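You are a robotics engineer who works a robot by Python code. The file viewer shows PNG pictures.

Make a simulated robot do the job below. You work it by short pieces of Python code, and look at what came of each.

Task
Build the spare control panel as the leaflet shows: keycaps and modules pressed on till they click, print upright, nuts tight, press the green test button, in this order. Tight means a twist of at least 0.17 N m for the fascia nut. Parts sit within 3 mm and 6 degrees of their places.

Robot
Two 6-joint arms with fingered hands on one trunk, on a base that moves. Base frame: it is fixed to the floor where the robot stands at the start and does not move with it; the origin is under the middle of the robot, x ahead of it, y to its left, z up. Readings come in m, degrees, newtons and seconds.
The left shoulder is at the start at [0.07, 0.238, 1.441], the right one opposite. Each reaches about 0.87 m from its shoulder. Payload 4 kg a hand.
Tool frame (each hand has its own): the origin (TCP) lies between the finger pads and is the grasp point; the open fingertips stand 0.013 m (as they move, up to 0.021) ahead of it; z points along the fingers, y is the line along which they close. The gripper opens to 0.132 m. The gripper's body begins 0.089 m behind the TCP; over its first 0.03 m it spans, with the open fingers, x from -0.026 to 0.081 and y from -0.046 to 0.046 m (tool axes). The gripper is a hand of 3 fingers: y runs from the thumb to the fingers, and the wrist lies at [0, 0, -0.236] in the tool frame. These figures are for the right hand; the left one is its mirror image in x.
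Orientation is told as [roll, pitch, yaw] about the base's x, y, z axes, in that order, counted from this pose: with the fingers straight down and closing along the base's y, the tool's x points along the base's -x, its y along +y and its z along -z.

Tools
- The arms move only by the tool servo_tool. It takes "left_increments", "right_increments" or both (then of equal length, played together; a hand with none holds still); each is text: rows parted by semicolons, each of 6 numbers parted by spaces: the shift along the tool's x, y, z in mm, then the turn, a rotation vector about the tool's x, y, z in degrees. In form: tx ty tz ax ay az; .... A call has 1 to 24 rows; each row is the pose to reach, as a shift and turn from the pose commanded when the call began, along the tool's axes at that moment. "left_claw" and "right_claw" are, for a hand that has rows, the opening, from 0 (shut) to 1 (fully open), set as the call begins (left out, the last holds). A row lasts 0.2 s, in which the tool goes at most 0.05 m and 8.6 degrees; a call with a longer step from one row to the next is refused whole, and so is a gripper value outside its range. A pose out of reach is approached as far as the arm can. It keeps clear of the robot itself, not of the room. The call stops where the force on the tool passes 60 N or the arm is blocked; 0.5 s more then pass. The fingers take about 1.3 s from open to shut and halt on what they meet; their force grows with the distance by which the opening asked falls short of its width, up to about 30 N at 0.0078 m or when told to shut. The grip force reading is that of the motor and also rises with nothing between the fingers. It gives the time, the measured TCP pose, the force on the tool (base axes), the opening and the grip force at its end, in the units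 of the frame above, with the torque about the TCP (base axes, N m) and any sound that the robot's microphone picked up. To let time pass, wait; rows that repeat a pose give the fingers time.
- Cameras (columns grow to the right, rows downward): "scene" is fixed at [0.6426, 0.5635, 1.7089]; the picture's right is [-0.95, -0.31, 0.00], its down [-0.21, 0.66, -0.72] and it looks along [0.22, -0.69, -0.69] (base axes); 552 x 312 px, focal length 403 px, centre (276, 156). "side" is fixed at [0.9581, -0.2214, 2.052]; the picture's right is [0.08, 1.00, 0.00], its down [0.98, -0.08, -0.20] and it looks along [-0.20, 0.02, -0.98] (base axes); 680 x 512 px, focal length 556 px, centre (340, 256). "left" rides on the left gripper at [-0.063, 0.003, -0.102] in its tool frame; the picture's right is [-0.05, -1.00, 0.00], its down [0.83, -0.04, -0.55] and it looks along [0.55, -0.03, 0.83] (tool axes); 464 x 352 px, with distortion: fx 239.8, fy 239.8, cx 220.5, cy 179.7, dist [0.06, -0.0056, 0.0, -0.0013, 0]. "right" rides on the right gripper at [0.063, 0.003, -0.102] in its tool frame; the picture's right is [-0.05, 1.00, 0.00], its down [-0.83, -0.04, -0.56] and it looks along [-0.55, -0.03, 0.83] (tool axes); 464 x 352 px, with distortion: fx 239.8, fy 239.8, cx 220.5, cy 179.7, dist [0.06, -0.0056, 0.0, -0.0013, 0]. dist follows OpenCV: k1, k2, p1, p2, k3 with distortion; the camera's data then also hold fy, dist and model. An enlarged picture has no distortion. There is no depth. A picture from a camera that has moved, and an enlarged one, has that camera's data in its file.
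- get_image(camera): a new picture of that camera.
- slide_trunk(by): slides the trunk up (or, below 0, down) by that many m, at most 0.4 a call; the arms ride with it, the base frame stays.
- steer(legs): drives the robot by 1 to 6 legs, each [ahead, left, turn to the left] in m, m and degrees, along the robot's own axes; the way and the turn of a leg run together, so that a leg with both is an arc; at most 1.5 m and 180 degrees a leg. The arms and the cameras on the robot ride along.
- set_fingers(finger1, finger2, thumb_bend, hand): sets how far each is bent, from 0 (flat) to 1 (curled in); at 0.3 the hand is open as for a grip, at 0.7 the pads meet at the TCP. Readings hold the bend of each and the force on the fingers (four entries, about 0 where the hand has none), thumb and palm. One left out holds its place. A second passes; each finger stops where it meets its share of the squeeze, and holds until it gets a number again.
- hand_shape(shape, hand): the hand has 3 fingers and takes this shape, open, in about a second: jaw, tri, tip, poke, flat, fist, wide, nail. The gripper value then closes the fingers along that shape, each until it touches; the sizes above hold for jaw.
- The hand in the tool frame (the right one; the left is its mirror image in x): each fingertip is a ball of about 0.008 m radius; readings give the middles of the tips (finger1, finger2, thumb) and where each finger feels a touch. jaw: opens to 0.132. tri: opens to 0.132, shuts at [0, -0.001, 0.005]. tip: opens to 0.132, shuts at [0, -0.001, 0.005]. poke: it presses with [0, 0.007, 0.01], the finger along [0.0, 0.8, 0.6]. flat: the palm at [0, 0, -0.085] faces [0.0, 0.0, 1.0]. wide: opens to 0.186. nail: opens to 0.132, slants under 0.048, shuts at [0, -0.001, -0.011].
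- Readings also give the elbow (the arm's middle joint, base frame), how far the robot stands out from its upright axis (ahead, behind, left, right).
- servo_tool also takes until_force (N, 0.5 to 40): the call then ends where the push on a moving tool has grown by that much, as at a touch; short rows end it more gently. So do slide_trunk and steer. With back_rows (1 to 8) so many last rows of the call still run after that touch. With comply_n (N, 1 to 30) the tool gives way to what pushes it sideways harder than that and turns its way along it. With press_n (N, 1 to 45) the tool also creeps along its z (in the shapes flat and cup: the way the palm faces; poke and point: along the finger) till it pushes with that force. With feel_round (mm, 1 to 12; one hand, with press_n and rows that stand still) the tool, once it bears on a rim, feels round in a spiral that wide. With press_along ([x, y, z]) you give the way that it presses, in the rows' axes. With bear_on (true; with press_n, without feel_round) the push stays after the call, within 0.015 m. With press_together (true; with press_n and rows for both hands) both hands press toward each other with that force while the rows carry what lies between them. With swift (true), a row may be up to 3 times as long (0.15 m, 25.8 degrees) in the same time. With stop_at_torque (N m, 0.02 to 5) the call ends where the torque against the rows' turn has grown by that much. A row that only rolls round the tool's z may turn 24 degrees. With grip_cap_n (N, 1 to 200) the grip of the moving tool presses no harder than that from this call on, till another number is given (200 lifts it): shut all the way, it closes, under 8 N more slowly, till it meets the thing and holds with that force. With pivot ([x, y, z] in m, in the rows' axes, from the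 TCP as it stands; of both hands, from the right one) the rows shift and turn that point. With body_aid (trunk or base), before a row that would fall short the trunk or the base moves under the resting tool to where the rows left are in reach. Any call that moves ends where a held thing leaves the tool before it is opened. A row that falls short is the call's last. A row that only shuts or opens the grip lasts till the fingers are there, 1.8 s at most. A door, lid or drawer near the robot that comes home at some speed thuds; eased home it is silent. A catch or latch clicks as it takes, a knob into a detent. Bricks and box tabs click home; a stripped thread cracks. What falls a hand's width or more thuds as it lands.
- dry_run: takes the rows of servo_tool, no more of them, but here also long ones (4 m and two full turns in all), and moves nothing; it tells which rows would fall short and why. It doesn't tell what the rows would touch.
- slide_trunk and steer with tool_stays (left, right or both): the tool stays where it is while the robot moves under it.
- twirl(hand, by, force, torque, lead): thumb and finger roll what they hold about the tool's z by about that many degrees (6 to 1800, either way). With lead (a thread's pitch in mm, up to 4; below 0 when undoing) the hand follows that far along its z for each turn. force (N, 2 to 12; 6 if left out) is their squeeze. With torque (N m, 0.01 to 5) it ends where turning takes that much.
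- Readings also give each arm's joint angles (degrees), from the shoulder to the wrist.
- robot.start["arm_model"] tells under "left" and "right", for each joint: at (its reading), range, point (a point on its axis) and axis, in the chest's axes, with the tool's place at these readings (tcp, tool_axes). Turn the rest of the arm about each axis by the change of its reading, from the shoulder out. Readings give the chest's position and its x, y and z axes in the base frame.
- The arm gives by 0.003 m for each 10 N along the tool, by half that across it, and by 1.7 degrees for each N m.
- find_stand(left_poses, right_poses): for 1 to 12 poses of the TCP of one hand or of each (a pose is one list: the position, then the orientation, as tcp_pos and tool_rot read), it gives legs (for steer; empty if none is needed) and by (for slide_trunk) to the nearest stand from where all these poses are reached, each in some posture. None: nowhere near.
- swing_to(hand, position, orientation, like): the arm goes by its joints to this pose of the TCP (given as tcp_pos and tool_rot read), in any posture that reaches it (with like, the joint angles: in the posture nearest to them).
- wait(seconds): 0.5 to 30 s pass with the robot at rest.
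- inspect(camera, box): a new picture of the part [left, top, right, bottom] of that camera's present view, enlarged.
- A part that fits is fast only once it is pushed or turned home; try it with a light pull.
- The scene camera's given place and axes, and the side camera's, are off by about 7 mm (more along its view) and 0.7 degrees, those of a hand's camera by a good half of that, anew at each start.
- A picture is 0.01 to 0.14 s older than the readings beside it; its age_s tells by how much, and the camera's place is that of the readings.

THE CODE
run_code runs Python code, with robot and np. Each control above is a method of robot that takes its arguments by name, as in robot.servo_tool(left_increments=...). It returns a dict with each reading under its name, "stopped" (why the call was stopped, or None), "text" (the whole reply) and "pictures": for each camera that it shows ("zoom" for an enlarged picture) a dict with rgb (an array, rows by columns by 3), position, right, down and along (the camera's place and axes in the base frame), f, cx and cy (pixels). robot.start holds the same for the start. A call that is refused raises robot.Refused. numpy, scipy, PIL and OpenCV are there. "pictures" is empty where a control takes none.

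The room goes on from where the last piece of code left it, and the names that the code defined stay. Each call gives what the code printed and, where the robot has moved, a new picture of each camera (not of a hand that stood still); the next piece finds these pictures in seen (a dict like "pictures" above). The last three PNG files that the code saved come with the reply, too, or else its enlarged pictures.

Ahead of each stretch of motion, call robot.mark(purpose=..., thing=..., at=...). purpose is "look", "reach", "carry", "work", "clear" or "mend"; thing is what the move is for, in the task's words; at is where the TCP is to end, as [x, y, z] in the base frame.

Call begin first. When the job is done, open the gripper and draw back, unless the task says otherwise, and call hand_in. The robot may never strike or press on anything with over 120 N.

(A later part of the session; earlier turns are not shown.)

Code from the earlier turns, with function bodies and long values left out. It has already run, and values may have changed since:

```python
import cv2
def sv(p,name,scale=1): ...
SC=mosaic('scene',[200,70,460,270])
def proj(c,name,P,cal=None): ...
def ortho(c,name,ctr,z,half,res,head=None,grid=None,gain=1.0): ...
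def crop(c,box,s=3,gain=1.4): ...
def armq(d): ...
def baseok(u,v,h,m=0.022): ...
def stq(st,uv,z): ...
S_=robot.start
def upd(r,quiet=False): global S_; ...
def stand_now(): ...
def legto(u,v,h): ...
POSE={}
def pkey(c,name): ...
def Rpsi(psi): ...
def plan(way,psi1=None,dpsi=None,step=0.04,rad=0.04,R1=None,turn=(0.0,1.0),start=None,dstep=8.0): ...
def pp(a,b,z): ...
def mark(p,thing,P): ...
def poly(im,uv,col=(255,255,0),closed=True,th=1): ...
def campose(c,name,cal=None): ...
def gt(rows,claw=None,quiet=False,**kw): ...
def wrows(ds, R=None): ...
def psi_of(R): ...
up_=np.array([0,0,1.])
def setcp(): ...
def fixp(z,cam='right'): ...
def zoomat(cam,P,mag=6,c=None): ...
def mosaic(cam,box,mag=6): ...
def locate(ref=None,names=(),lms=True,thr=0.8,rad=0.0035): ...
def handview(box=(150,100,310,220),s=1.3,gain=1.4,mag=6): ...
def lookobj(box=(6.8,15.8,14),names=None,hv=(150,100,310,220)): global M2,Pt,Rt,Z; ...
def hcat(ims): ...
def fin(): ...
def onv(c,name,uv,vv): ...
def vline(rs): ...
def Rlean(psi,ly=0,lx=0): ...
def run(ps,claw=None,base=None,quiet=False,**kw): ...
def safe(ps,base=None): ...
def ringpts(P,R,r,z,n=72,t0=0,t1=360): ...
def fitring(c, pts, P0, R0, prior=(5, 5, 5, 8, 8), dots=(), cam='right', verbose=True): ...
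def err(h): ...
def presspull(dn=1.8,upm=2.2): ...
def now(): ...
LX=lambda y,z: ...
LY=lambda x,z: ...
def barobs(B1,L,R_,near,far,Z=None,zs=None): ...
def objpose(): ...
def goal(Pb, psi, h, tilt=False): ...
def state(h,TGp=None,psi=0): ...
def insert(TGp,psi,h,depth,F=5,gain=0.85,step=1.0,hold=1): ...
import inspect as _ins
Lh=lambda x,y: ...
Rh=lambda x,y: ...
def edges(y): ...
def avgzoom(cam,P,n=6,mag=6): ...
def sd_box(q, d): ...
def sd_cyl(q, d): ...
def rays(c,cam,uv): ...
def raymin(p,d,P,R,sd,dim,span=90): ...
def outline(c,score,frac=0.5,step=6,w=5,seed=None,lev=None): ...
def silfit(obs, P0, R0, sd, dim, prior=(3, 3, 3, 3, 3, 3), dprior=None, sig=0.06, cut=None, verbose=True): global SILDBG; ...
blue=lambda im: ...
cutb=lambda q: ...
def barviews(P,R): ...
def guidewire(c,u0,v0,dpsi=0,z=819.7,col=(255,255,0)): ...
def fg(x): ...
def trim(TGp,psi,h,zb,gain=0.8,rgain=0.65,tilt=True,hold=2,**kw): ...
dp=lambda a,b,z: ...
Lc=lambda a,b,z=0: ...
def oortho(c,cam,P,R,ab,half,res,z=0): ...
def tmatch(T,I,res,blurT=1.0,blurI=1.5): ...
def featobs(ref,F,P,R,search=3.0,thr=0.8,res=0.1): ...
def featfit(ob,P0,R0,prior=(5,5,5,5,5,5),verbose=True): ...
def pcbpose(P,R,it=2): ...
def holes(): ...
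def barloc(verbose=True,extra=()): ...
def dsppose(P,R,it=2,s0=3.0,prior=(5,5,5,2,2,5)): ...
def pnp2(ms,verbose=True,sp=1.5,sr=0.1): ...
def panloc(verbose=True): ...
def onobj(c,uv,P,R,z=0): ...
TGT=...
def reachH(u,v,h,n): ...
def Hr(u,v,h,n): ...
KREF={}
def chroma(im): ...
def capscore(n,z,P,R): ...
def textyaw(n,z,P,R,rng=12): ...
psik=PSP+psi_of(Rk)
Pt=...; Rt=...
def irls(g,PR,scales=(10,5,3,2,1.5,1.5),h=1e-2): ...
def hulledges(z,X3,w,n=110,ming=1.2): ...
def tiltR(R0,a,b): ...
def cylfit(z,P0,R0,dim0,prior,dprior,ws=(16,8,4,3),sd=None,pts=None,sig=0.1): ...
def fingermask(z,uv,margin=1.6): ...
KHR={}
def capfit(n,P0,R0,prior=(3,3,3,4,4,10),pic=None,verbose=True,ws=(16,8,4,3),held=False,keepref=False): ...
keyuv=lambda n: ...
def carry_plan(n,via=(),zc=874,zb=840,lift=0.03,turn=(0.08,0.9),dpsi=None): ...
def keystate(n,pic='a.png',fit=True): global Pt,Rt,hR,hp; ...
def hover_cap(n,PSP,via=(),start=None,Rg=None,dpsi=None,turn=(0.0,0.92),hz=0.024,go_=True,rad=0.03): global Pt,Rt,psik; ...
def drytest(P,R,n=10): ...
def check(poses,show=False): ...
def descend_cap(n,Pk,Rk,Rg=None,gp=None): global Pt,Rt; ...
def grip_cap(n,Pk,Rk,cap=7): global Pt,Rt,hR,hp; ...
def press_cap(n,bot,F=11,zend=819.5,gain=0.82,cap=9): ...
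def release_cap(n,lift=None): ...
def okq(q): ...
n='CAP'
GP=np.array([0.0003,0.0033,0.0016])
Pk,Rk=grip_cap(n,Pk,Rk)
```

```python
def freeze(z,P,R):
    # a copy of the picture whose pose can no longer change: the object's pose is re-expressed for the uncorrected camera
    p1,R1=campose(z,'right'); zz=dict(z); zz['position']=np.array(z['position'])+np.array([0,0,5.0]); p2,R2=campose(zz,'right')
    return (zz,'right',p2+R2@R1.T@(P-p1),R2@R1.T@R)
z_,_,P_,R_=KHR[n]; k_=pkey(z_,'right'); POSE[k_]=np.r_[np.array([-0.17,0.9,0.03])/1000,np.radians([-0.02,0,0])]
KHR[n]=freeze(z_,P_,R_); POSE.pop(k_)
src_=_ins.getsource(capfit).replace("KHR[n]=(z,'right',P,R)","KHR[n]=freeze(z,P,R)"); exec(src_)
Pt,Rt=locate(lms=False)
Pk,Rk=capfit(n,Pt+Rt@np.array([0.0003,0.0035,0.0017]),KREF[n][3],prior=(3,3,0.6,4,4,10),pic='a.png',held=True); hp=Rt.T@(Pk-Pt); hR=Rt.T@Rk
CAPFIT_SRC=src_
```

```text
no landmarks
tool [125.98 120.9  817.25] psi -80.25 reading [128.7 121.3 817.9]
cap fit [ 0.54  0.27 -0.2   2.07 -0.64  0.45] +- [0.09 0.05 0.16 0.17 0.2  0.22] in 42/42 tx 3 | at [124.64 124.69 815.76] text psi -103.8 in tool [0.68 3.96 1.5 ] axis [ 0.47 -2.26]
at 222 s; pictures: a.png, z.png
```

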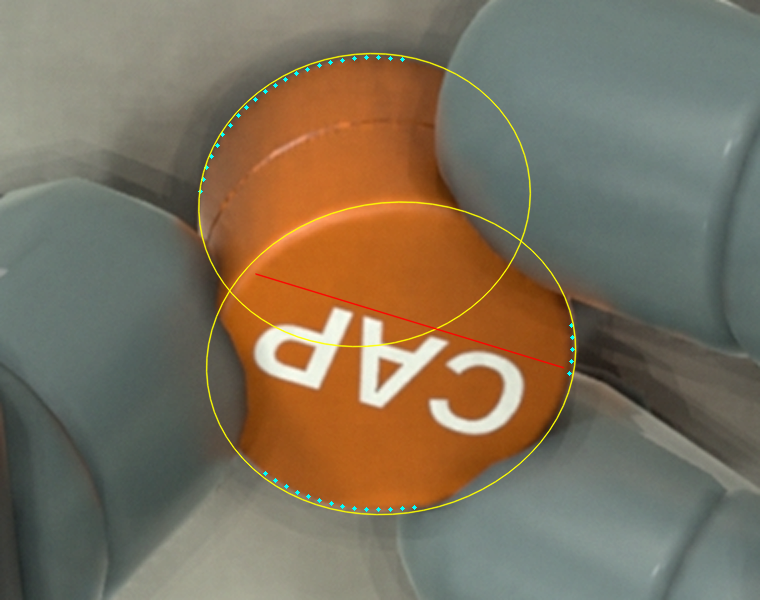

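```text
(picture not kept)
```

```python
ps=carry_plan(n,via=[pp(100,92,873)],zc=874,lift=0.048,turn=(0.12,0.9))
if safe(ps):
    mark('carry','orange keycap CAP',ps[-1][0])
    r=run(ps); bot=keystate(n)
    if np.linalg.norm(bot[:2]-keyuv(n))<2.6 and bot[2]>837.5 and abs(psi_of(objpose()[1]))<2.5:
        r=press_cap(n,bot); print(r['right_finger forces']); bot=keystate(n)
```

```text
[(126, 121, 836), (124, 118, 858), (117, 110, 867), (107, 100, 871), (97, 89, 872), (87, 78, 873), (77, 68, 873), (67, 57, 873), (57, 47, 873), (47, 36, 873), (37, 25, 874), (27, 15, 874), (17, 4, 874), (7, -7, 874), (-6, -20, 873), (-14, -29, 861), (-14, -29, 857), (-14, -29, 857)]
rows 18 ik err 0.0000 qmin [-50.  15.   0.  89.  14. -68. -53.] qmax [-40.  52.   0. 113.  47. -46.  46.] qend [-40.  15.   0. 110.  14. -68. -53.]
t 225.8 stop None | pan [-12.9 -28.8 859.5] rpy [2.3, -0.5] psi 23.4 F [-0.4, -0.4, -0.6] T [0.01, -0.02, -0.04] w 0.008 gf 7.0 q [-41.5, 15.4, 0.0, 111.1, 13.9, -67.1, -52.8] H 1.4879
   extra {'right_touch': [[0.0081, 0.0087, 0.005], [-0.0073, 0.0081, 0.0054], [0.0005, -0.0049, 0.005]], "right joints allow a turn about the tool's z of": [220.0, -120.0]}
pnp [-0.54  0.58 -0.37] [-0.04 -0.07  0.02] n 12 med 0.020 out 0 tool [-14.06 -30.04 860.  ] psi 23.43
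cap fit [ 0.14  0.03 -0.15  0.39  0.04  0.27] +- [0.09 0.05 0.15 0.17 0.21 0.22] in 42/42 tx 3 | at [-17.51 -32.39 858.81] text psi -0.4 in tool [0.8  4.05 1.35] axis [ 0.66 -2.59]
bottom [-17.44 -32.38 842.81] rot [ 0.26 -0.02  0.43] off [ 0.16 -1.45]
t 229.1 stop stopped in row 14 (right hand): the force on the tool changed by as much as was asked; the commanded pose now lies on the row's line, as far along as the tool got | pan [-12.3 -27.6 842.1] rpy [2.2, -0.4] psi 24.0 F [0.7, -1.2, 2.7] T [0.0, -0.04, 0.0] w 0.0088 gf 9.0 q [-39.7, 14.4, 0.0, 107.0, 13.8, -65.0, -54.7] H 1.4878
   extra {'right_touch': [[0.0076, 0.0088, 0.0051], [-0.0067, 0.0085, 0.0055], [0.0002, -0.0046, 0.0038]], "right joints allow a turn about the tool's z of": [220.0, -110.0], 'heard': 'snap', 'stopped in row 14 (right hand)': "the force on the tool changed by as much as was asked; the commanded pose now lies on the row's line, as far along as the tool got"}
[5.6, 4.9, 0.1, 0.0, 8.9, 0.0]
pnp [ 1.34 -1.61 -0.58] [-0.02  0.13 -0.2 ] n 12 med 0.024 out 0 tool [-14.59 -28.37 842.79] psi 24.20
cap fit [ 0.09 -0.32 -0.97  0.27 -0.09 -0.08] +- [0.09 0.06 0.16 0.18 0.24 0.25] in 39/39 tx 3 | at [-17.69 -30.86 842.56] text psi 0.4 in tool [1.   3.84 0.37] axis [ 0.69 -2.88]
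bottom [-17.5  -30.85 826.56] rot [ 0.7  -0.05 -0.43] off [0.1  0.09]
at 229 s; pictures: scene, right, side, a.png, z.png
```

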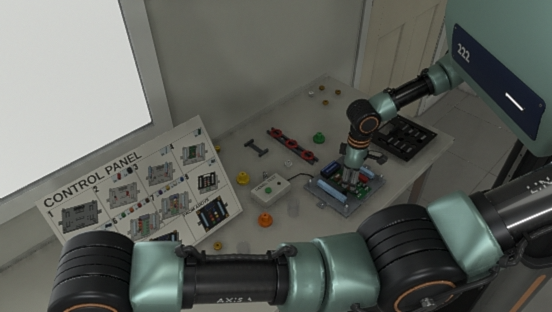

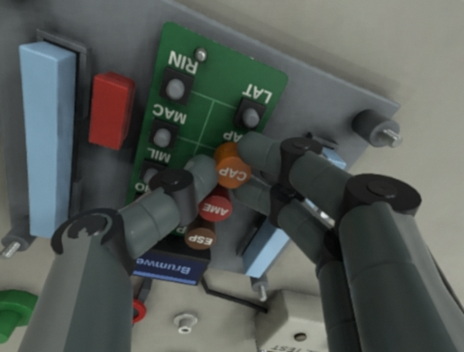

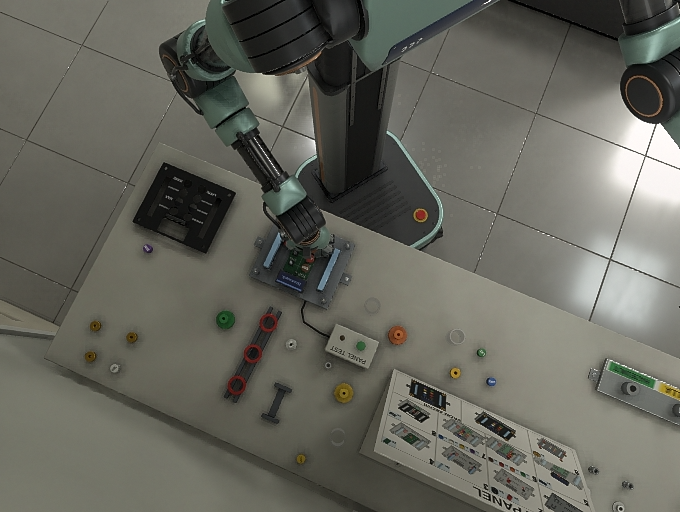

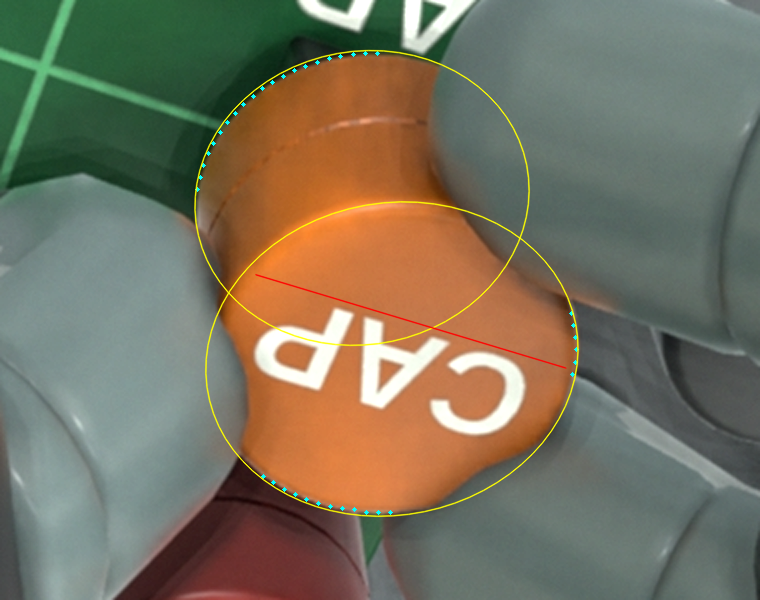

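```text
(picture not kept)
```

```python
release_cap(n,lift=[8,22,36])
Pt,Rt=panloc()
zs=zoomat('side',pp(-415,45,820)); sv(ortho(zs,'side',pp(-415,45,801),0.8012,(0.09,0.07),0.0002,grid=0.02,gain=1.5),'a.png')
zc=zoomat('scene',Pt+up_*0.04); cc=crop(zc,(100,0,460,312),2.5,1.6)
for x in (0,):
    for y in range(-70,71,10):
        for z in range(-120,21,20):
            q=proj(cc,'scene',Pt+Rt@np.array([x,y,z])/1000); cv2.circle(cc['rgb'],(int(q[0]),int(q[1])),3 if y==0 or z==0 else 2,(255,0,0) if y<0 else (255,255,0),-1)
sv(cc,'b.png')
print(SC['rgb'].shape); uv=proj(SC,'scene',pp(-385,20,825)); print(uv); 
c3=crop(SC,(uv[0]-150,uv[1]-130,uv[0]+150,uv[1]+130),3,1.5)
for z in (801.2,831,841,851): poly(c3['rgb'],proj(c3,'scene',ringpts(pp(-385,20,z),Rpsi(0),15,0)),(255,255,0))
sv(c3,'c.png')
```

```text
t 232.0 stop None | pan [-13.2 -26.9 877.8] rpy [2.2, -0.3] psi 24.0 F [-1.5, -0.2, -0.4] T [0.0, 0.02, 0.03] w 0.0239 gf 0.2 q [-42.4, 17.1, 0.0, 114.7, 14.8, -69.5, -51.6] H 1.4879
   extra {"right joints allow a turn about the tool's z of": [220.0, -120.0]}
pnp [ 0.3  -0.21 -1.42] [-0.01  0.02 -0.03] n 15 med 0.011 out 0 tool [-15.63 -27.35 877.25] psi 23.96
(1200, 1560, 3)
[ 266.0321 1109.9045]
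at 232 s; pictures: scene, right, side, a.png, b.png, c.png
```

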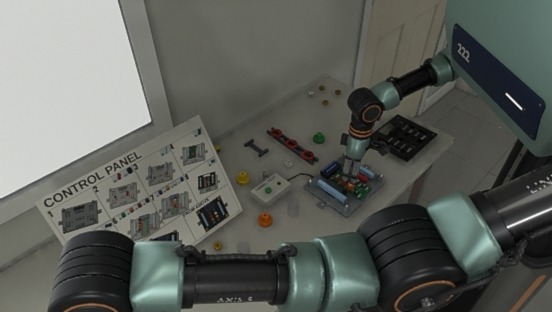

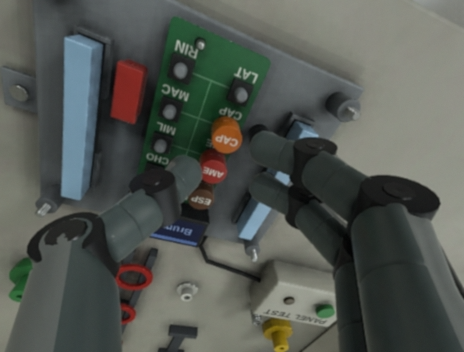

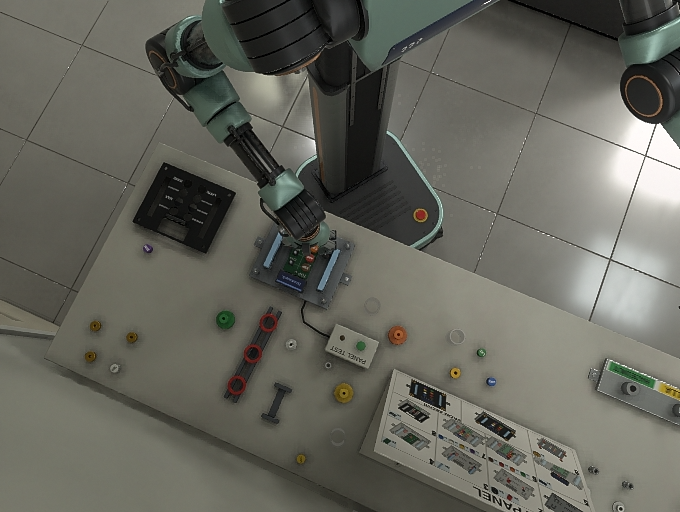

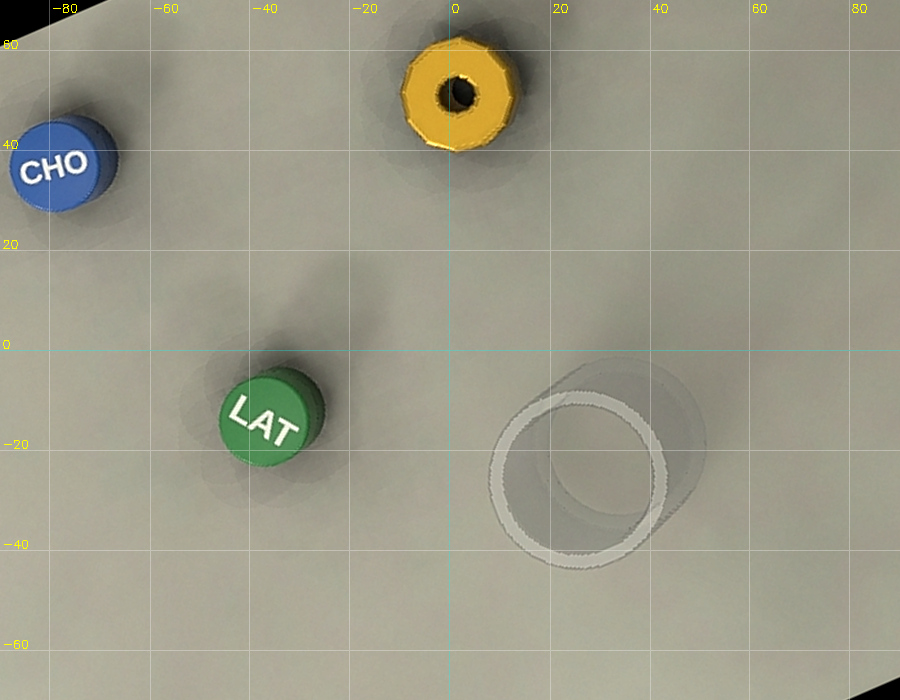

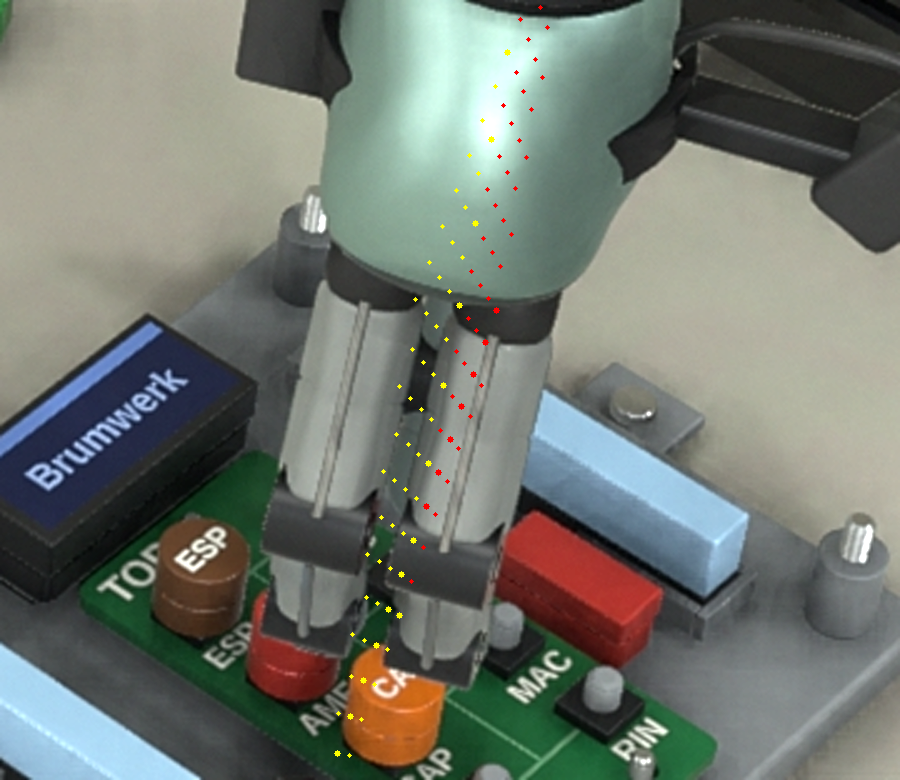

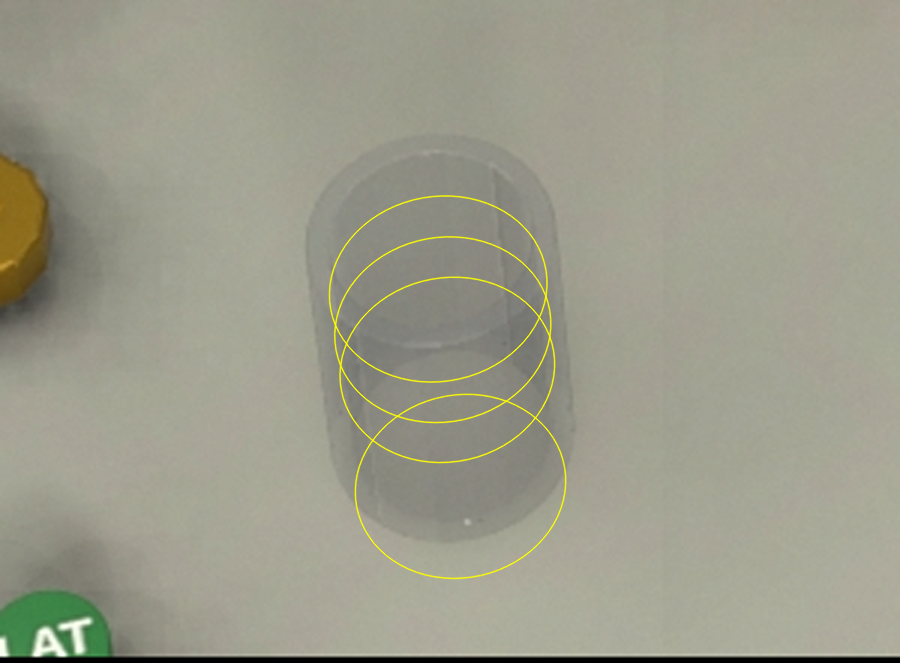

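```python
M=mosaic('right',[10,120,454,290],4); cc=crop(M,(0,0,1776,680),1,2.0)
for x,col in ((11,(255,0,0)),):
    for y in range(-70,1,10):
        for z in range(-60,11,10):
            q=proj(cc,'right',Pt+Rt@np.array([x,y,z])/1000); 
            if abs(q).max()<3000: cv2.circle(cc['rgb'],(int(q[0]),int(q[1])),3,col,-1); cv2.putText(cc['rgb'],'%d,%d'%(y,z),(int(q[0])+3,int(q[1])-3),0,.35,(255,255,0),1)
for y in range(0,71,10):
    for z in range(-60,11,10):
        q=proj(cc,'right',Pt+Rt@np.array([22,y,z])/1000)
        if abs(q).max()<3000 and y>10: cv2.circle(cc['rgb'],(int(q[0]),int(q[1])),3,(0,255,255),-1); cv2.putText(cc['rgb'],'%d,%d'%(y,z),(int(q[0])+3,int(q[1])-3),0,.35,(0,255,255),1)
sv(cc,'a.png'); fin(); print(S_['right_fingertips'])
```

```text
[[0.0128, 0.019, 0.0043], [-0.0121, 0.0197, 0.0052], [-0.0001, -0.0211, 0.0036]]
at 232 s; pictures: a.png, z.png
```

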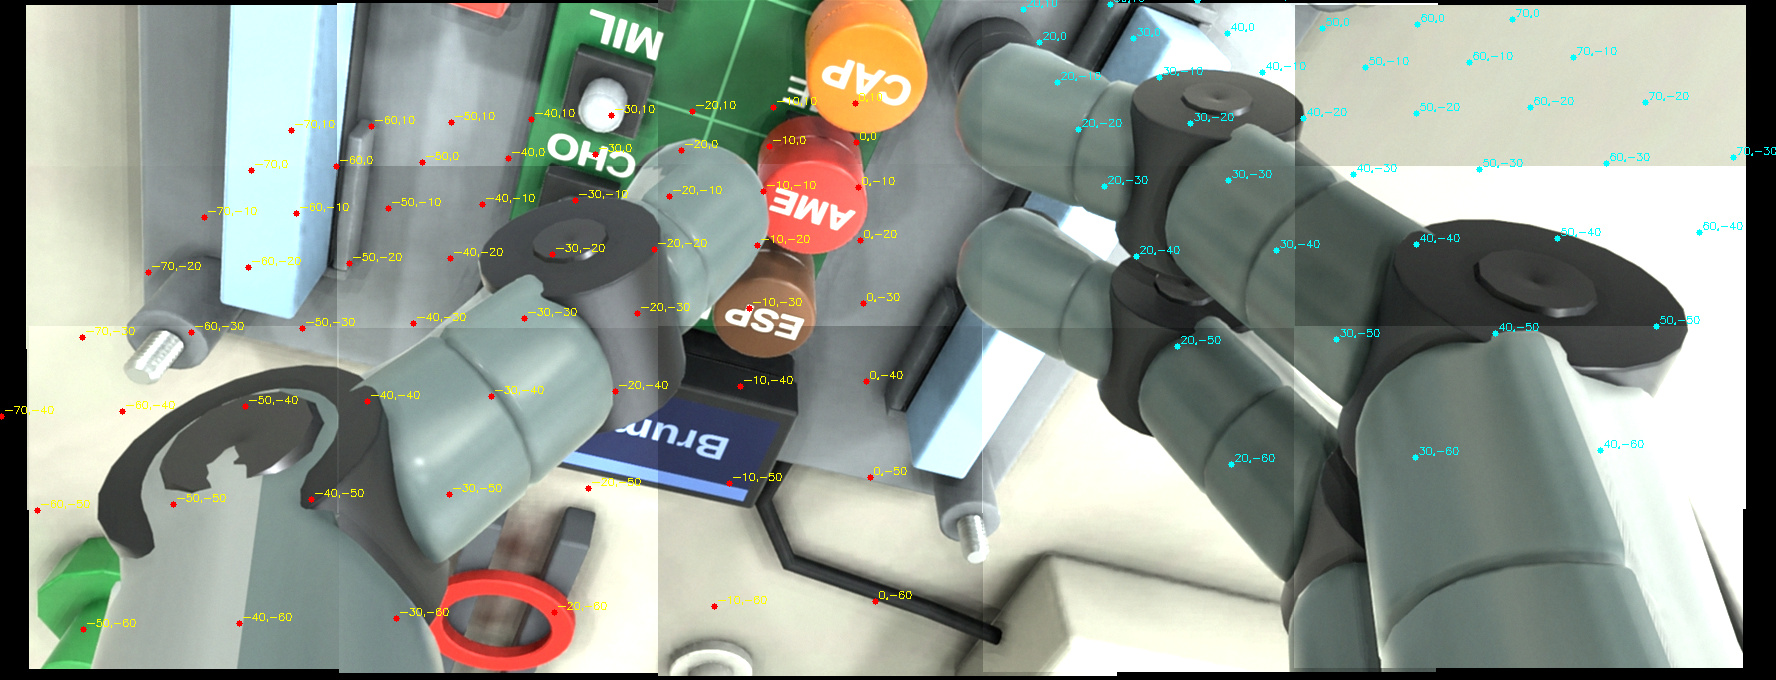

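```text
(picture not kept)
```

```python
st=stand_now(); print(np.round(st,3))
for h in (66,68,70,72):
  for H_ in (1.488,1.46,1.39):
    s_=(st[0],st[1],h,H_); print(h,H_,*[ (nm,None if q is None else tuple(int(x) for x in np.round(q[[0,1,2,5]]))) for nm,q in [('LAT',stq(s_,(-449,33),.818)),('LATh',stq(s_,(-449,33),.885)),('mid',stq(s_,(-300,0),.885)),('key',stq(s_,(-20,-54),.843)),('keyh',stq(s_,(-20,-54),.877)),('CHO',stq(s_,(-488,85),.818))]])
```

```text
[-0.035 -0.374 55.717  1.488]
66 1.488 ('LAT', None) ('LATh', (27, -4, 50, 69)) ('mid', (-3, -1, 90, 66)) ('key', (-49, 14, 109, 70)) ('keyh', (-52, 17, 117, 73)) ('CHO', None)
66 1.46 ('LAT', (32, -3, 34, 69)) ('LATh', (25, -4, 58, 68)) ('mid', (-4, -1, 96, 66)) ('key', (-51, 17, 116, 73)) ('keyh', (-55, 20, 123, 77)) ('CHO', None)
66 1.39 ('LAT', (25, -4, 59, 68)) ('LATh', (24, -5, 73, 68)) ('mid', (-3, -1, 108, 66)) ('key', (-58, 26, 131, 82)) ('keyh', (-62, 34, 137, 90)) ('CHO', (42, 0, 31, 66))
68 1.488 ('LAT', (39, -1, 17, 70)) ('LATh', (25, -2, 54, 69)) ('mid', (-5, 2, 92, 68)) ('key', (-50, 15, 110, 73)) ('keyh', (-54, 18, 117, 76)) ('CHO', None)
68 1.46 ('LAT', (29, -2, 39, 69)) ('LATh', (24, -2, 61, 69)) ('mid', (-5, 2, 98, 68)) ('key', (-53, 18, 116, 75)) ('keyh', (-57, 22, 123, 80)) ('CHO', None)
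68 1.39 ('LAT', (23, -2, 62, 69)) ('LATh', (23, -2, 75, 69)) ('mid', (-5, 2, 110, 69)) ('key', (-60, 28, 131, 86)) ('keyh', (-64, 36, 137, 94)) ('CHO', (39, 2, 37, 66))
70 1.488 ('LAT', (33, 0, 28, 70)) ('LATh', (23, 0, 57, 70)) ('mid', (-6, 4, 93, 70)) ('key', (-52, 16, 110, 75)) ('keyh', (-56, 20, 117, 79)) ('CHO', None)
70 1.46 ('LAT', (27, 0, 43, 70)) ('LATh', (22, 0, 64, 70)) ('mid', (-7, 4, 99, 70)) ('key', (-55, 19, 116, 78)) ('keyh', (-59, 23, 123, 83)) ('CHO', None)
70 1.39 ('LAT', (22, 0, 65, 70)) ('LATh', (21, 0, 78, 70)) ('mid', (-6, 5, 111, 72)) ('key', (-63, 30, 131, 89)) ('keyh', (-67, 39, 138, 99)) ('CHO', (36, 4, 42, 67))
72 1.488 ('LAT', (29, 2, 34, 70)) ('LATh', (21, 2, 60, 71)) ('mid', (-8, 6, 95, 72)) ('key', (-53, 17, 110, 77)) ('keyh', (-57, 21, 117, 81)) ('CHO', None)
72 1.46 ('LAT', (24, 2, 47, 70)) ('LATh', (20, 3, 67, 71)) ('mid', (-9, 7, 100, 73)) ('key', (-57, 20, 116, 81)) ('keyh', (-61, 24, 123, 86)) ('CHO', None)
72 1.39 ('LAT', (20, 3, 67, 71)) ('LATh', (19, 3, 80, 71)) ('mid', (-8, 9, 112, 75)) ('key', (-65, 31, 131, 93)) ('keyh', (-70, 41, 138, 103)) ('CHO', (33, 6, 46, 67))
at 232 s; pictures: none, as the robot has not moved
```

```python
n='LAT'
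mark('reach','green keycap LAT',KREF[n][2])
r=upd(robot.steer(legs=[legto(-0.032,-0.372,72)])); print(np.round(stand_now(),3))
Pk,Rk=hover_cap(n,148,via=[pp(-200,-35,886),pp(-440,22,888)],turn=(0.0,0.8),rad=0.025)
```

```text
t 233.5 stop None | pan [-110.9  -34.1  878.3] rpy [2.4, -0.4] psi 40.2 F [-0.5, -0.7, -0.8] T [0.0, -0.03, 0.02] w 0.0239 gf 0.1 q [-42.4, 17.2, 0.0, 114.6, 14.9, -69.6, -51.6] H 1.4883
[-0.029 -0.374 71.617  1.488]
[(-128, -35, 879), (-158, -35, 882), (-188, -35, 885), (-217, -31, 886), (-246, -24, 886), (-276, -17, 887), (-305, -10, 887), (-334, -3, 887), (-363, 4, 887), (-392, 11, 888), (-425, 19, 887), (-446, 30, 860), (-450, 35, 842), (-450, 35, 842)]
rows 14 ik err 0.0002 qmin [ -39.    1.    0.   42.    1.  -87. -137.] qmax [ 27.  15.   0. 114.  14. -69. -56.] qend [  27.    2.    0.   42.    2.  -69. -137.]
t 237.4 stop None | pan [-447.    33.7  842.7] rpy [-0.3, 0.0] psi 117.3 F [0.7, -0.9, 0.3] T [0.01, 0.01, 0.01] w 0.0297 gf 0.0 q [24.8, 1.6, 0.0, 46.6, 1.3, -71.0, -136.5] H 1.488
   extra {"right joints allow a turn about the tool's z of": [310.0, -30.0]}
pnp [-0.5   1.44  0.15] [-0.03 -0.01 -0.  ] LLAT(-0.0,0.0)
tool [-450.76   34.28  843.32] psi 117.29 reading [-447.    33.7  842.7]
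cap fit [-0.08  0.22 -0.74  0.07 -0.04  0.02] +- [0.07 0.05 0.14 0.12 0.13 2.17] in 99/110 tx 3 | at [-448.79   32.68  817.24] text psi -30.7 in tool [ 0.98  2.47 26.07] axis [0.01 0.34]
at 237 s; pictures: scene, right, left, side, a.png, z.png
```

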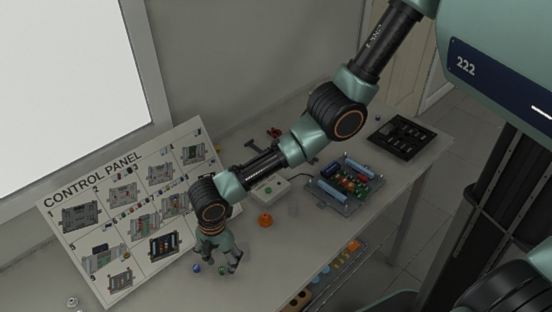

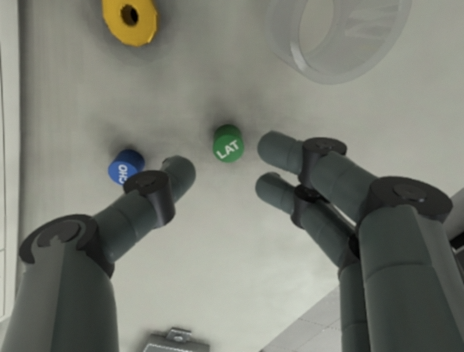

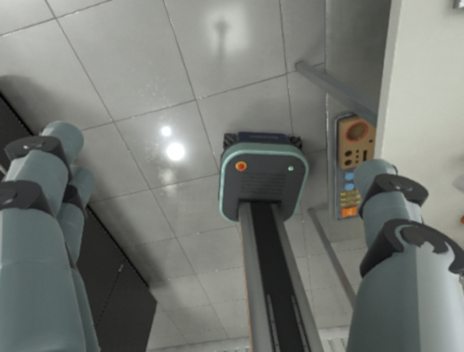

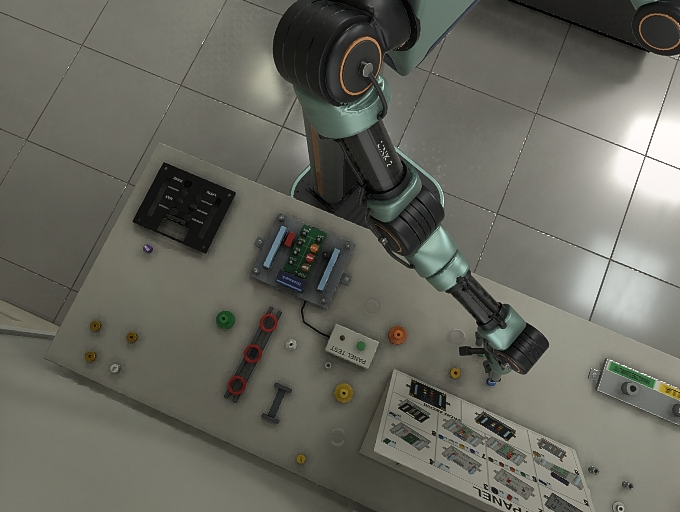

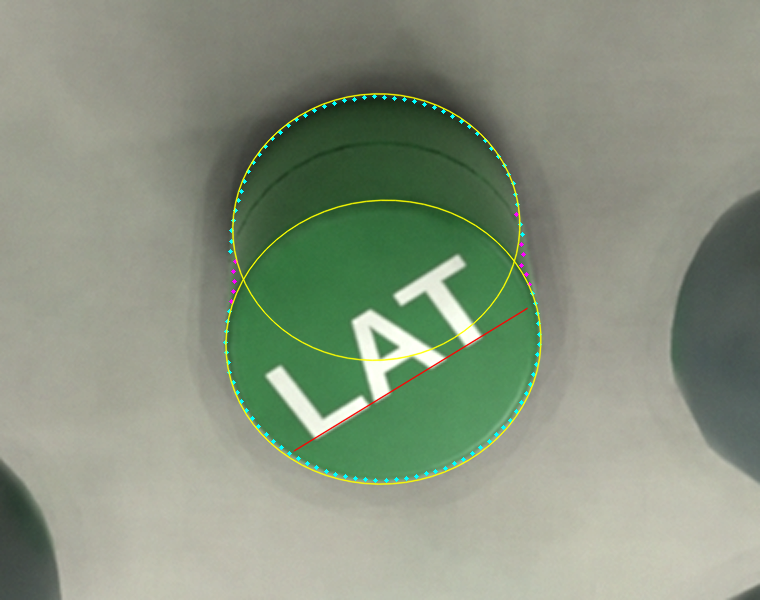

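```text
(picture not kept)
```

```python
ZN4=zoomat('right',pp(-410,97,812),mag=4); 
Pk,Rk=descend_cap(n,Pk,Rk,Rpsi(psik))
Pk,Rk=grip_cap(n,Pk,Rk)
sv(ZN4,'b.png',2)
```

```text
t 238.9 stop None | pan [-447.2   34.9  816.7] rpy [0.2, 0.4] psi 117.3 F [-0.1, 0.9, 0.7] T [0.04, 0.04, 0.01] w 0.0297 gf 0.1 q [29.7, 1.7, 0.0, 33.5, 1.6, -63.5, -137.0] H 1.488
   extra {"right joints allow a turn about the tool's z of": [310.0, -30.0]}
pnp [-1.55  0.85  0.08] [-0.02 -0.03  0.  ] LLAT(-0.1,0.0)
tool [-451.46   34.89  817.74] psi 117.27 reading [-447.2   34.9  816.7]
cap fit [ 0.84  0.42  1.23  0.02 -0.   -0.05] +- [0.08 0.05 0.12 0.14 0.18 2.22] in 103/110 tx 3 | at [-449.58   32.17  816.01] text psi -30.6 in tool [0.42 3.27 1.74] axis [-0.13 -0.19]
t 240.6 stop None | pan [-446.6   35.8  817.5] rpy [0.2, 0.4] psi 117.3 F [0.4, 0.0, 1.1] T [-0.03, -0.03, 0.01] w 0.009 gf 5.4 q [29.7, 1.7, 0.0, 33.5, 1.6, -63.4, -137.0] H 1.488
   extra {'left_mean force': [0.11, -0.16, 0.03], 'right_mean force': [-0.17, -0.22, 0.04], 'right_touch': [[0.0062, 0.01, 0.0052], [-0.006, 0.009, 0.0055], [0.0003, -0.0055, 0.0038]], "right joints allow a turn about the tool's z of": [310.0, -30.0]}
no landmarks
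tool [-448.56   34.55  817.75] psi 117.22 reading [-446.6   35.8  817.5]
cap fit [ 0.58 -0.89 -0.69 -1.42 -2.16  1.8 ] +- [0.1  0.05 0.18 0.21 0.18 0.24] in 43/43 tx 3 | at [-446.31   30.8   816.72] text psi -32.5 in tool [0.28 4.36 1.06] axis [ 0.98 -2.52]
[[0.012, 0.0139, 0.0051], [-0.0125, 0.0124, 0.0058], [-0.0009, -0.0119, 0.0043]] [2.6, 3.2, 0.0, 0.0, 5.7, 0.0]
at 241 s; pictures: scene, right, side, a.png, z.png, b.png
```

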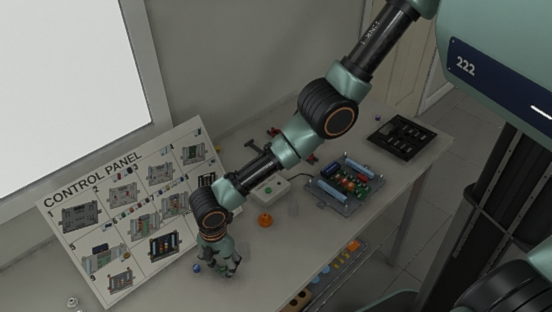

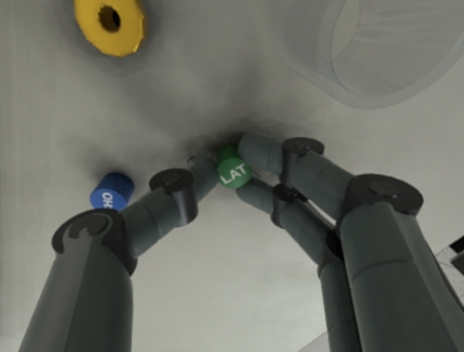

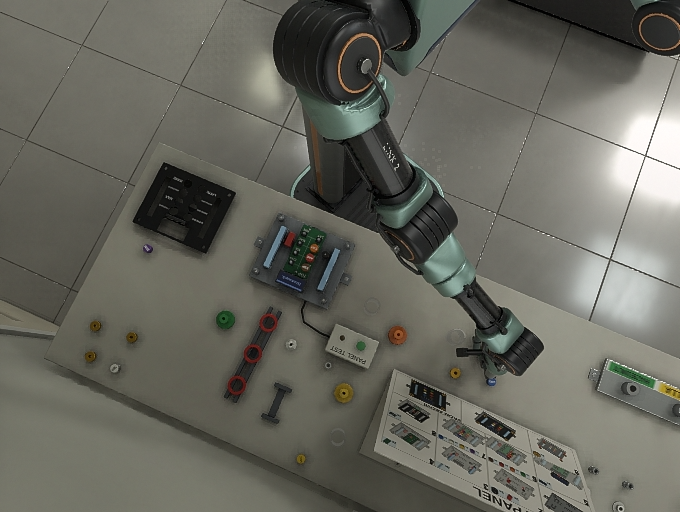

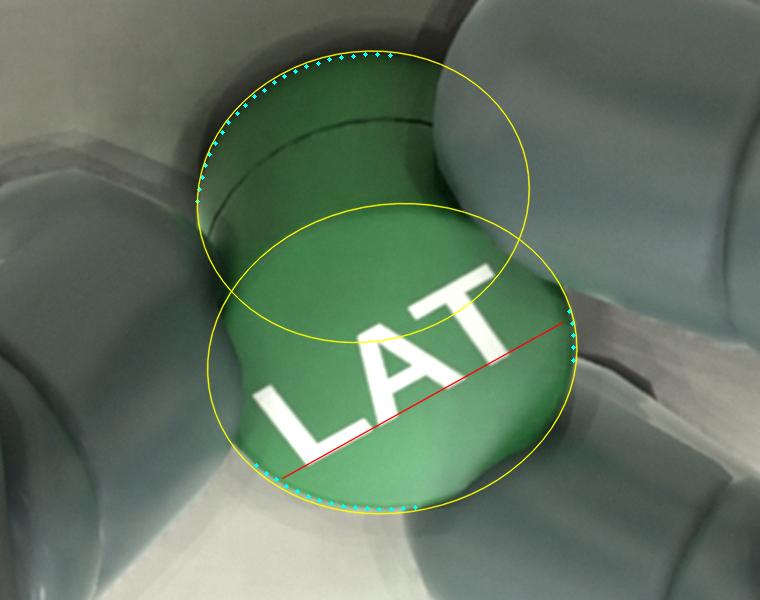

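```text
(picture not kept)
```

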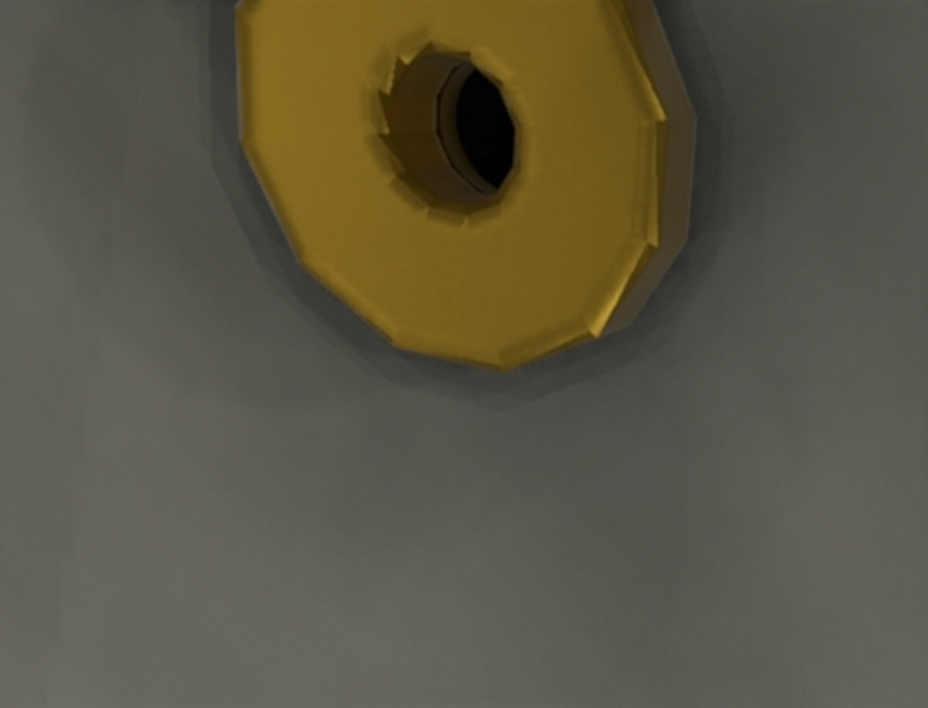

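```python
ps=carry_plan(n,via=[pp(-200,-35,884)],zc=872,lift=0.072,turn=(0.2,0.9))
if safe(ps):
    mark('carry','green keycap LAT',ps[-1][0])
    r=run(ps); bot=keystate(n)
```

```text
[(-449, 35, 837), (-447, 34, 876), (-415, 25, 889), (-377, 15, 888), (-340, 4, 887), (-302, -6, 886), (-265, -17, 885), (-227, -27, 885), (-189, -36, 883), (-150, -40, 881), (-112, -44, 878), (-73, -48, 875), (-34, -52, 872), (-22, -53, 861), (-22, -53, 857), (-22, -53, 857)]
rows 16 ik err 0.0001 qmin [ -53.    2.    0.   41.    2.  -88. -161.] qmax [  27.   20.    0.  116.   15.  -61. -136.] qend [ -53.   19.    0.  112.   15.  -61. -161.]
t 244.7 stop None | pan [-18.5 -50.  854.4] rpy [2.2, -1.0] psi 149.7 F [-0.8, -0.1, 0.1] T [-0.01, 0.01, -0.02] w 0.0091 gf 7.6 q [-53.0, 19.3, 0.0, 111.8, 15.5, -59.7, -160.6] H 1.4877
   extra {'right_touch': [[0.0072, 0.0094, 0.0052], [-0.0075, 0.0084, 0.0054], [-0.0003, -0.0051, 0.0042]], "right joints allow a turn about the tool's z of": [330.0, -10.0]}
pnp [-0.84  0.14  0.11] [ 0.   -0.02 -0.02] n 6 med 0.026 out 0 tool [-21.43 -50.48 854.1 ] psi 149.81
cap fit [-0.45  0.05 -0.21  0.03  1.23  1.14] +- [0.11 0.05 0.18 0.24 0.19 0.28] in 41/43 tx 3 | at [-17.55 -52.03 853.42] text psi -1.1 in tool [0.64 4.11 0.83] axis [-0.07 -1.89]
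bottom [-17.64 -52.34 837.42] rot [-0.32  1.12  1.07] off [-0.07  2.6 ]
at 245 s; pictures: scene, right, side, a.png, z.png
```

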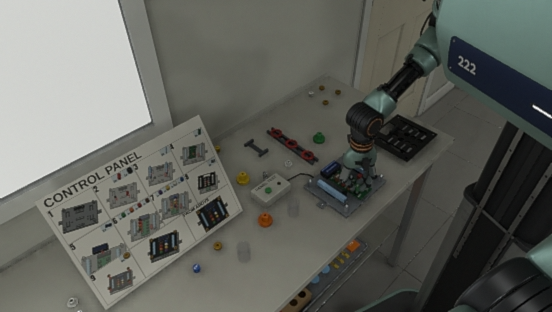

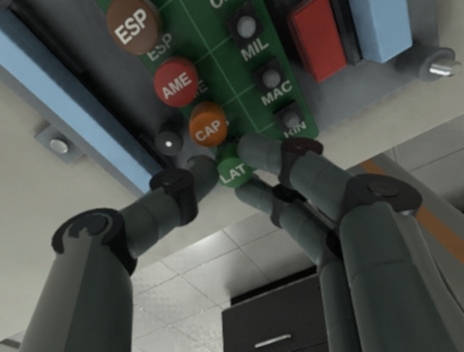

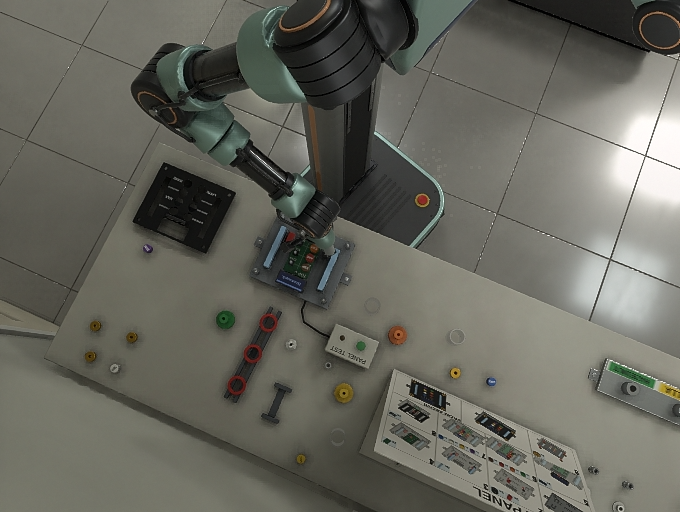

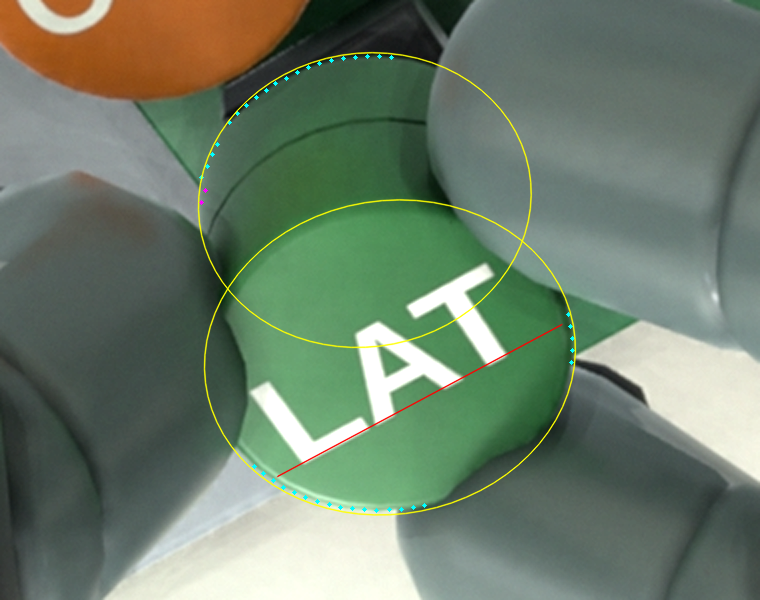

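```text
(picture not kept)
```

```python
r=press_cap(n,bot); print(r['right_finger forces']); bot=keystate(n)
```

```text
t 248.4 stop stopped in row 15 (right hand): the force on the tool changed by as much as was asked; the commanded pose now lies on the row's line, as far along as the tool got | pan [-19.9 -53.6 840.9] rpy [2.4, -1.1] psi 150.6 F [0.1, 0.2, 3.3] T [0.0, -0.02, 0.01] w 0.009 gf 8.8 q [-51.5, 17.6, 0.0, 109.3, 14.9, -58.9, -162.9] H 1.4877
   extra {'right_touch': [[0.0071, 0.01, 0.0055], [-0.0066, 0.008, 0.0038], [-0.0009, -0.0047, 0.0045]], "right joints allow a turn about the tool's z of": [330.0, 0.0], 'heard': 'snap', 'stopped in row 15 (right hand)': "the force on the tool changed by as much as was asked; the commanded pose now lies on the row's line, as far along as the tool got"}
[5.2, 5.7, 0.0, 0.0, 8.7, 0.0]
pnp [-0.63  0.99  0.8 ] [ 0.02  0.15 -0.31] n 6 med 0.060 out 0 tool [-21.71 -53.24 842.5 ] psi 150.96
cap fit [ 0.44 -0.02 -0.66 -0.08 -1.54  0.27] +- [0.13 0.05 0.21 0.32 0.21 0.29] in 31/37 tx 3 | at [-17.76 -55.13 842.49] text psi -0.2 in tool [0.26 4.37 0.17] axis [ 1.23 -2.71]
bottom [-17.85 -55.03 826.49] rot [-0.3  -0.39  0.2 ] off [-0.27 -0.09]
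at 248 s; pictures: scene, right, side, a.png, z.png
```

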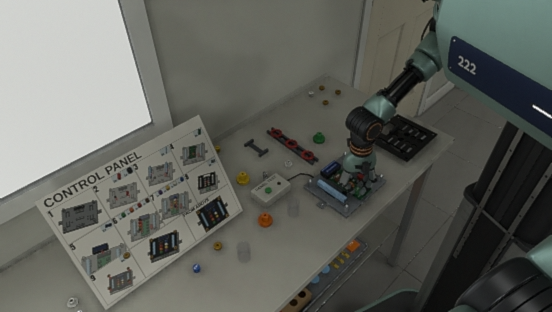

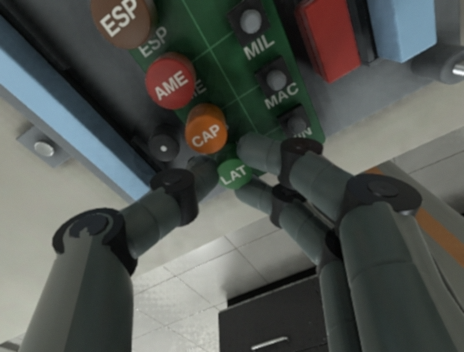

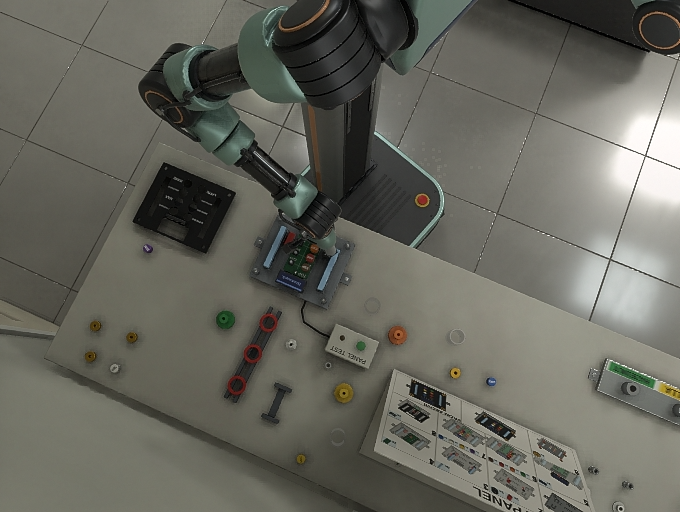

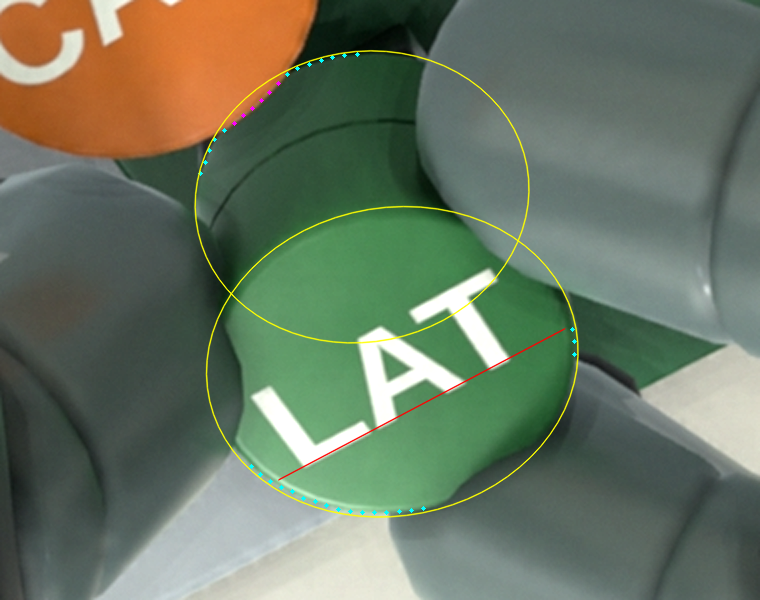

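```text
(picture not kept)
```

```python
release_cap(n,lift=[8,22,36])
n='CHO'
Pk,Rk=KREF[n][2],KREF[n][3]; psik=0+psi_of(Rk); Rg=Rpsi(psik); Hv=Pk-Rg@GP+up_*0.106
P0,R0=now()
ps=plan([pp(-200,-30,900),Hv],R1=Rg,dpsi=psik-psi_of(R0),start=(P0,R0),rad=0.05); ps+=[ps[-1]]
if safe(ps,base=(P0,R0)):
    mark('reach','blue keycap CHO',Hv-up_*0.08)
    r=run(ps,base=(P0,R0),claw=0.225)
    r=upd(robot.slide_trunk(by=-0.08))
    Pt,Rt=locate(); Pk,Rk=capfit(n,Pk,Rk,prior=(3,3,0.7,.15,.15,3),pic='a.png',ws=(30,16,8,4,3))
SP=avgzoom('side',dp(0,-5,822),2); sv(ortho(SP,'side',dp(0,0,842),0.842,(0.05,0.075),0.00015,gain=1.5),'b.png'); fin()
```

```text
t 249.9 stop None | pan [-21.5 -51.1 878.6] rpy [2.3, -1.0] psi 150.5 F [-0.1, -0.3, 0.9] T [0.0, 0.0, 0.0] w 0.0221 gf 0.0 q [-55.5, 21.6, 0.0, 117.4, 15.8, -62.4, -158.5] H 1.4877
   extra {"right joints allow a turn about the tool's z of": [330.0, -10.0]}
rows 20 ik err 0.0001 qmin [ -53.    5.    0.   47.    5.  -91. -155.] qmax [ 34.  21.   0. 117.  16. -65. -35.] qend [ 34.   5.   0.  47.   5. -81. -35.]
t 254.3 stop None | pan [-484.4   82.4  923.4] rpy [0.1, 0.1] psi 13.2 F [-0.1, 0.9, 0.6] T [-0.02, 0.0, 0.01] w 0.029 gf 0.1 q [31.5, 5.4, 0.0, 50.9, 4.7, -82.2, -34.9] H 1.4883
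   extra {"right joints allow a turn about the tool's z of": [200.0, -130.0]}
t 255.9 stop None | pan [-485.8   83.8  842.4] rpy [0.1, 0.1] psi 13.3 F [0.2, 0.3, 0.4] T [0.02, 0.04, 0.03] w 0.029 gf 0.1 q [31.5, 5.4, 0.0, 50.9, 4.7, -82.2, -35.0] H 1.4085
pnp [0.96 0.75 0.04] [-0.02  0.02  0.  ] LCHO(0.0,0.0)
tool [-486.72   82.7   843.8 ] psi 13.31 reading [-485.8   83.8  842.4]
cap fit [-0.56 -0.28 -0.59 -0.02  0.05  0.07] +- [0.08 0.02 0.14 0.11 0.14 2.27] in 106/110 tx 3 | at [-489.89   83.65  817.09] text psi 13.0 in tool [-1.61  2.8  26.72] axis [ 0.16 -0.11]
frame diff 0.7993508731617647
at 256 s; pictures: scene, right, left, side, a.png, b.png, z.png
```

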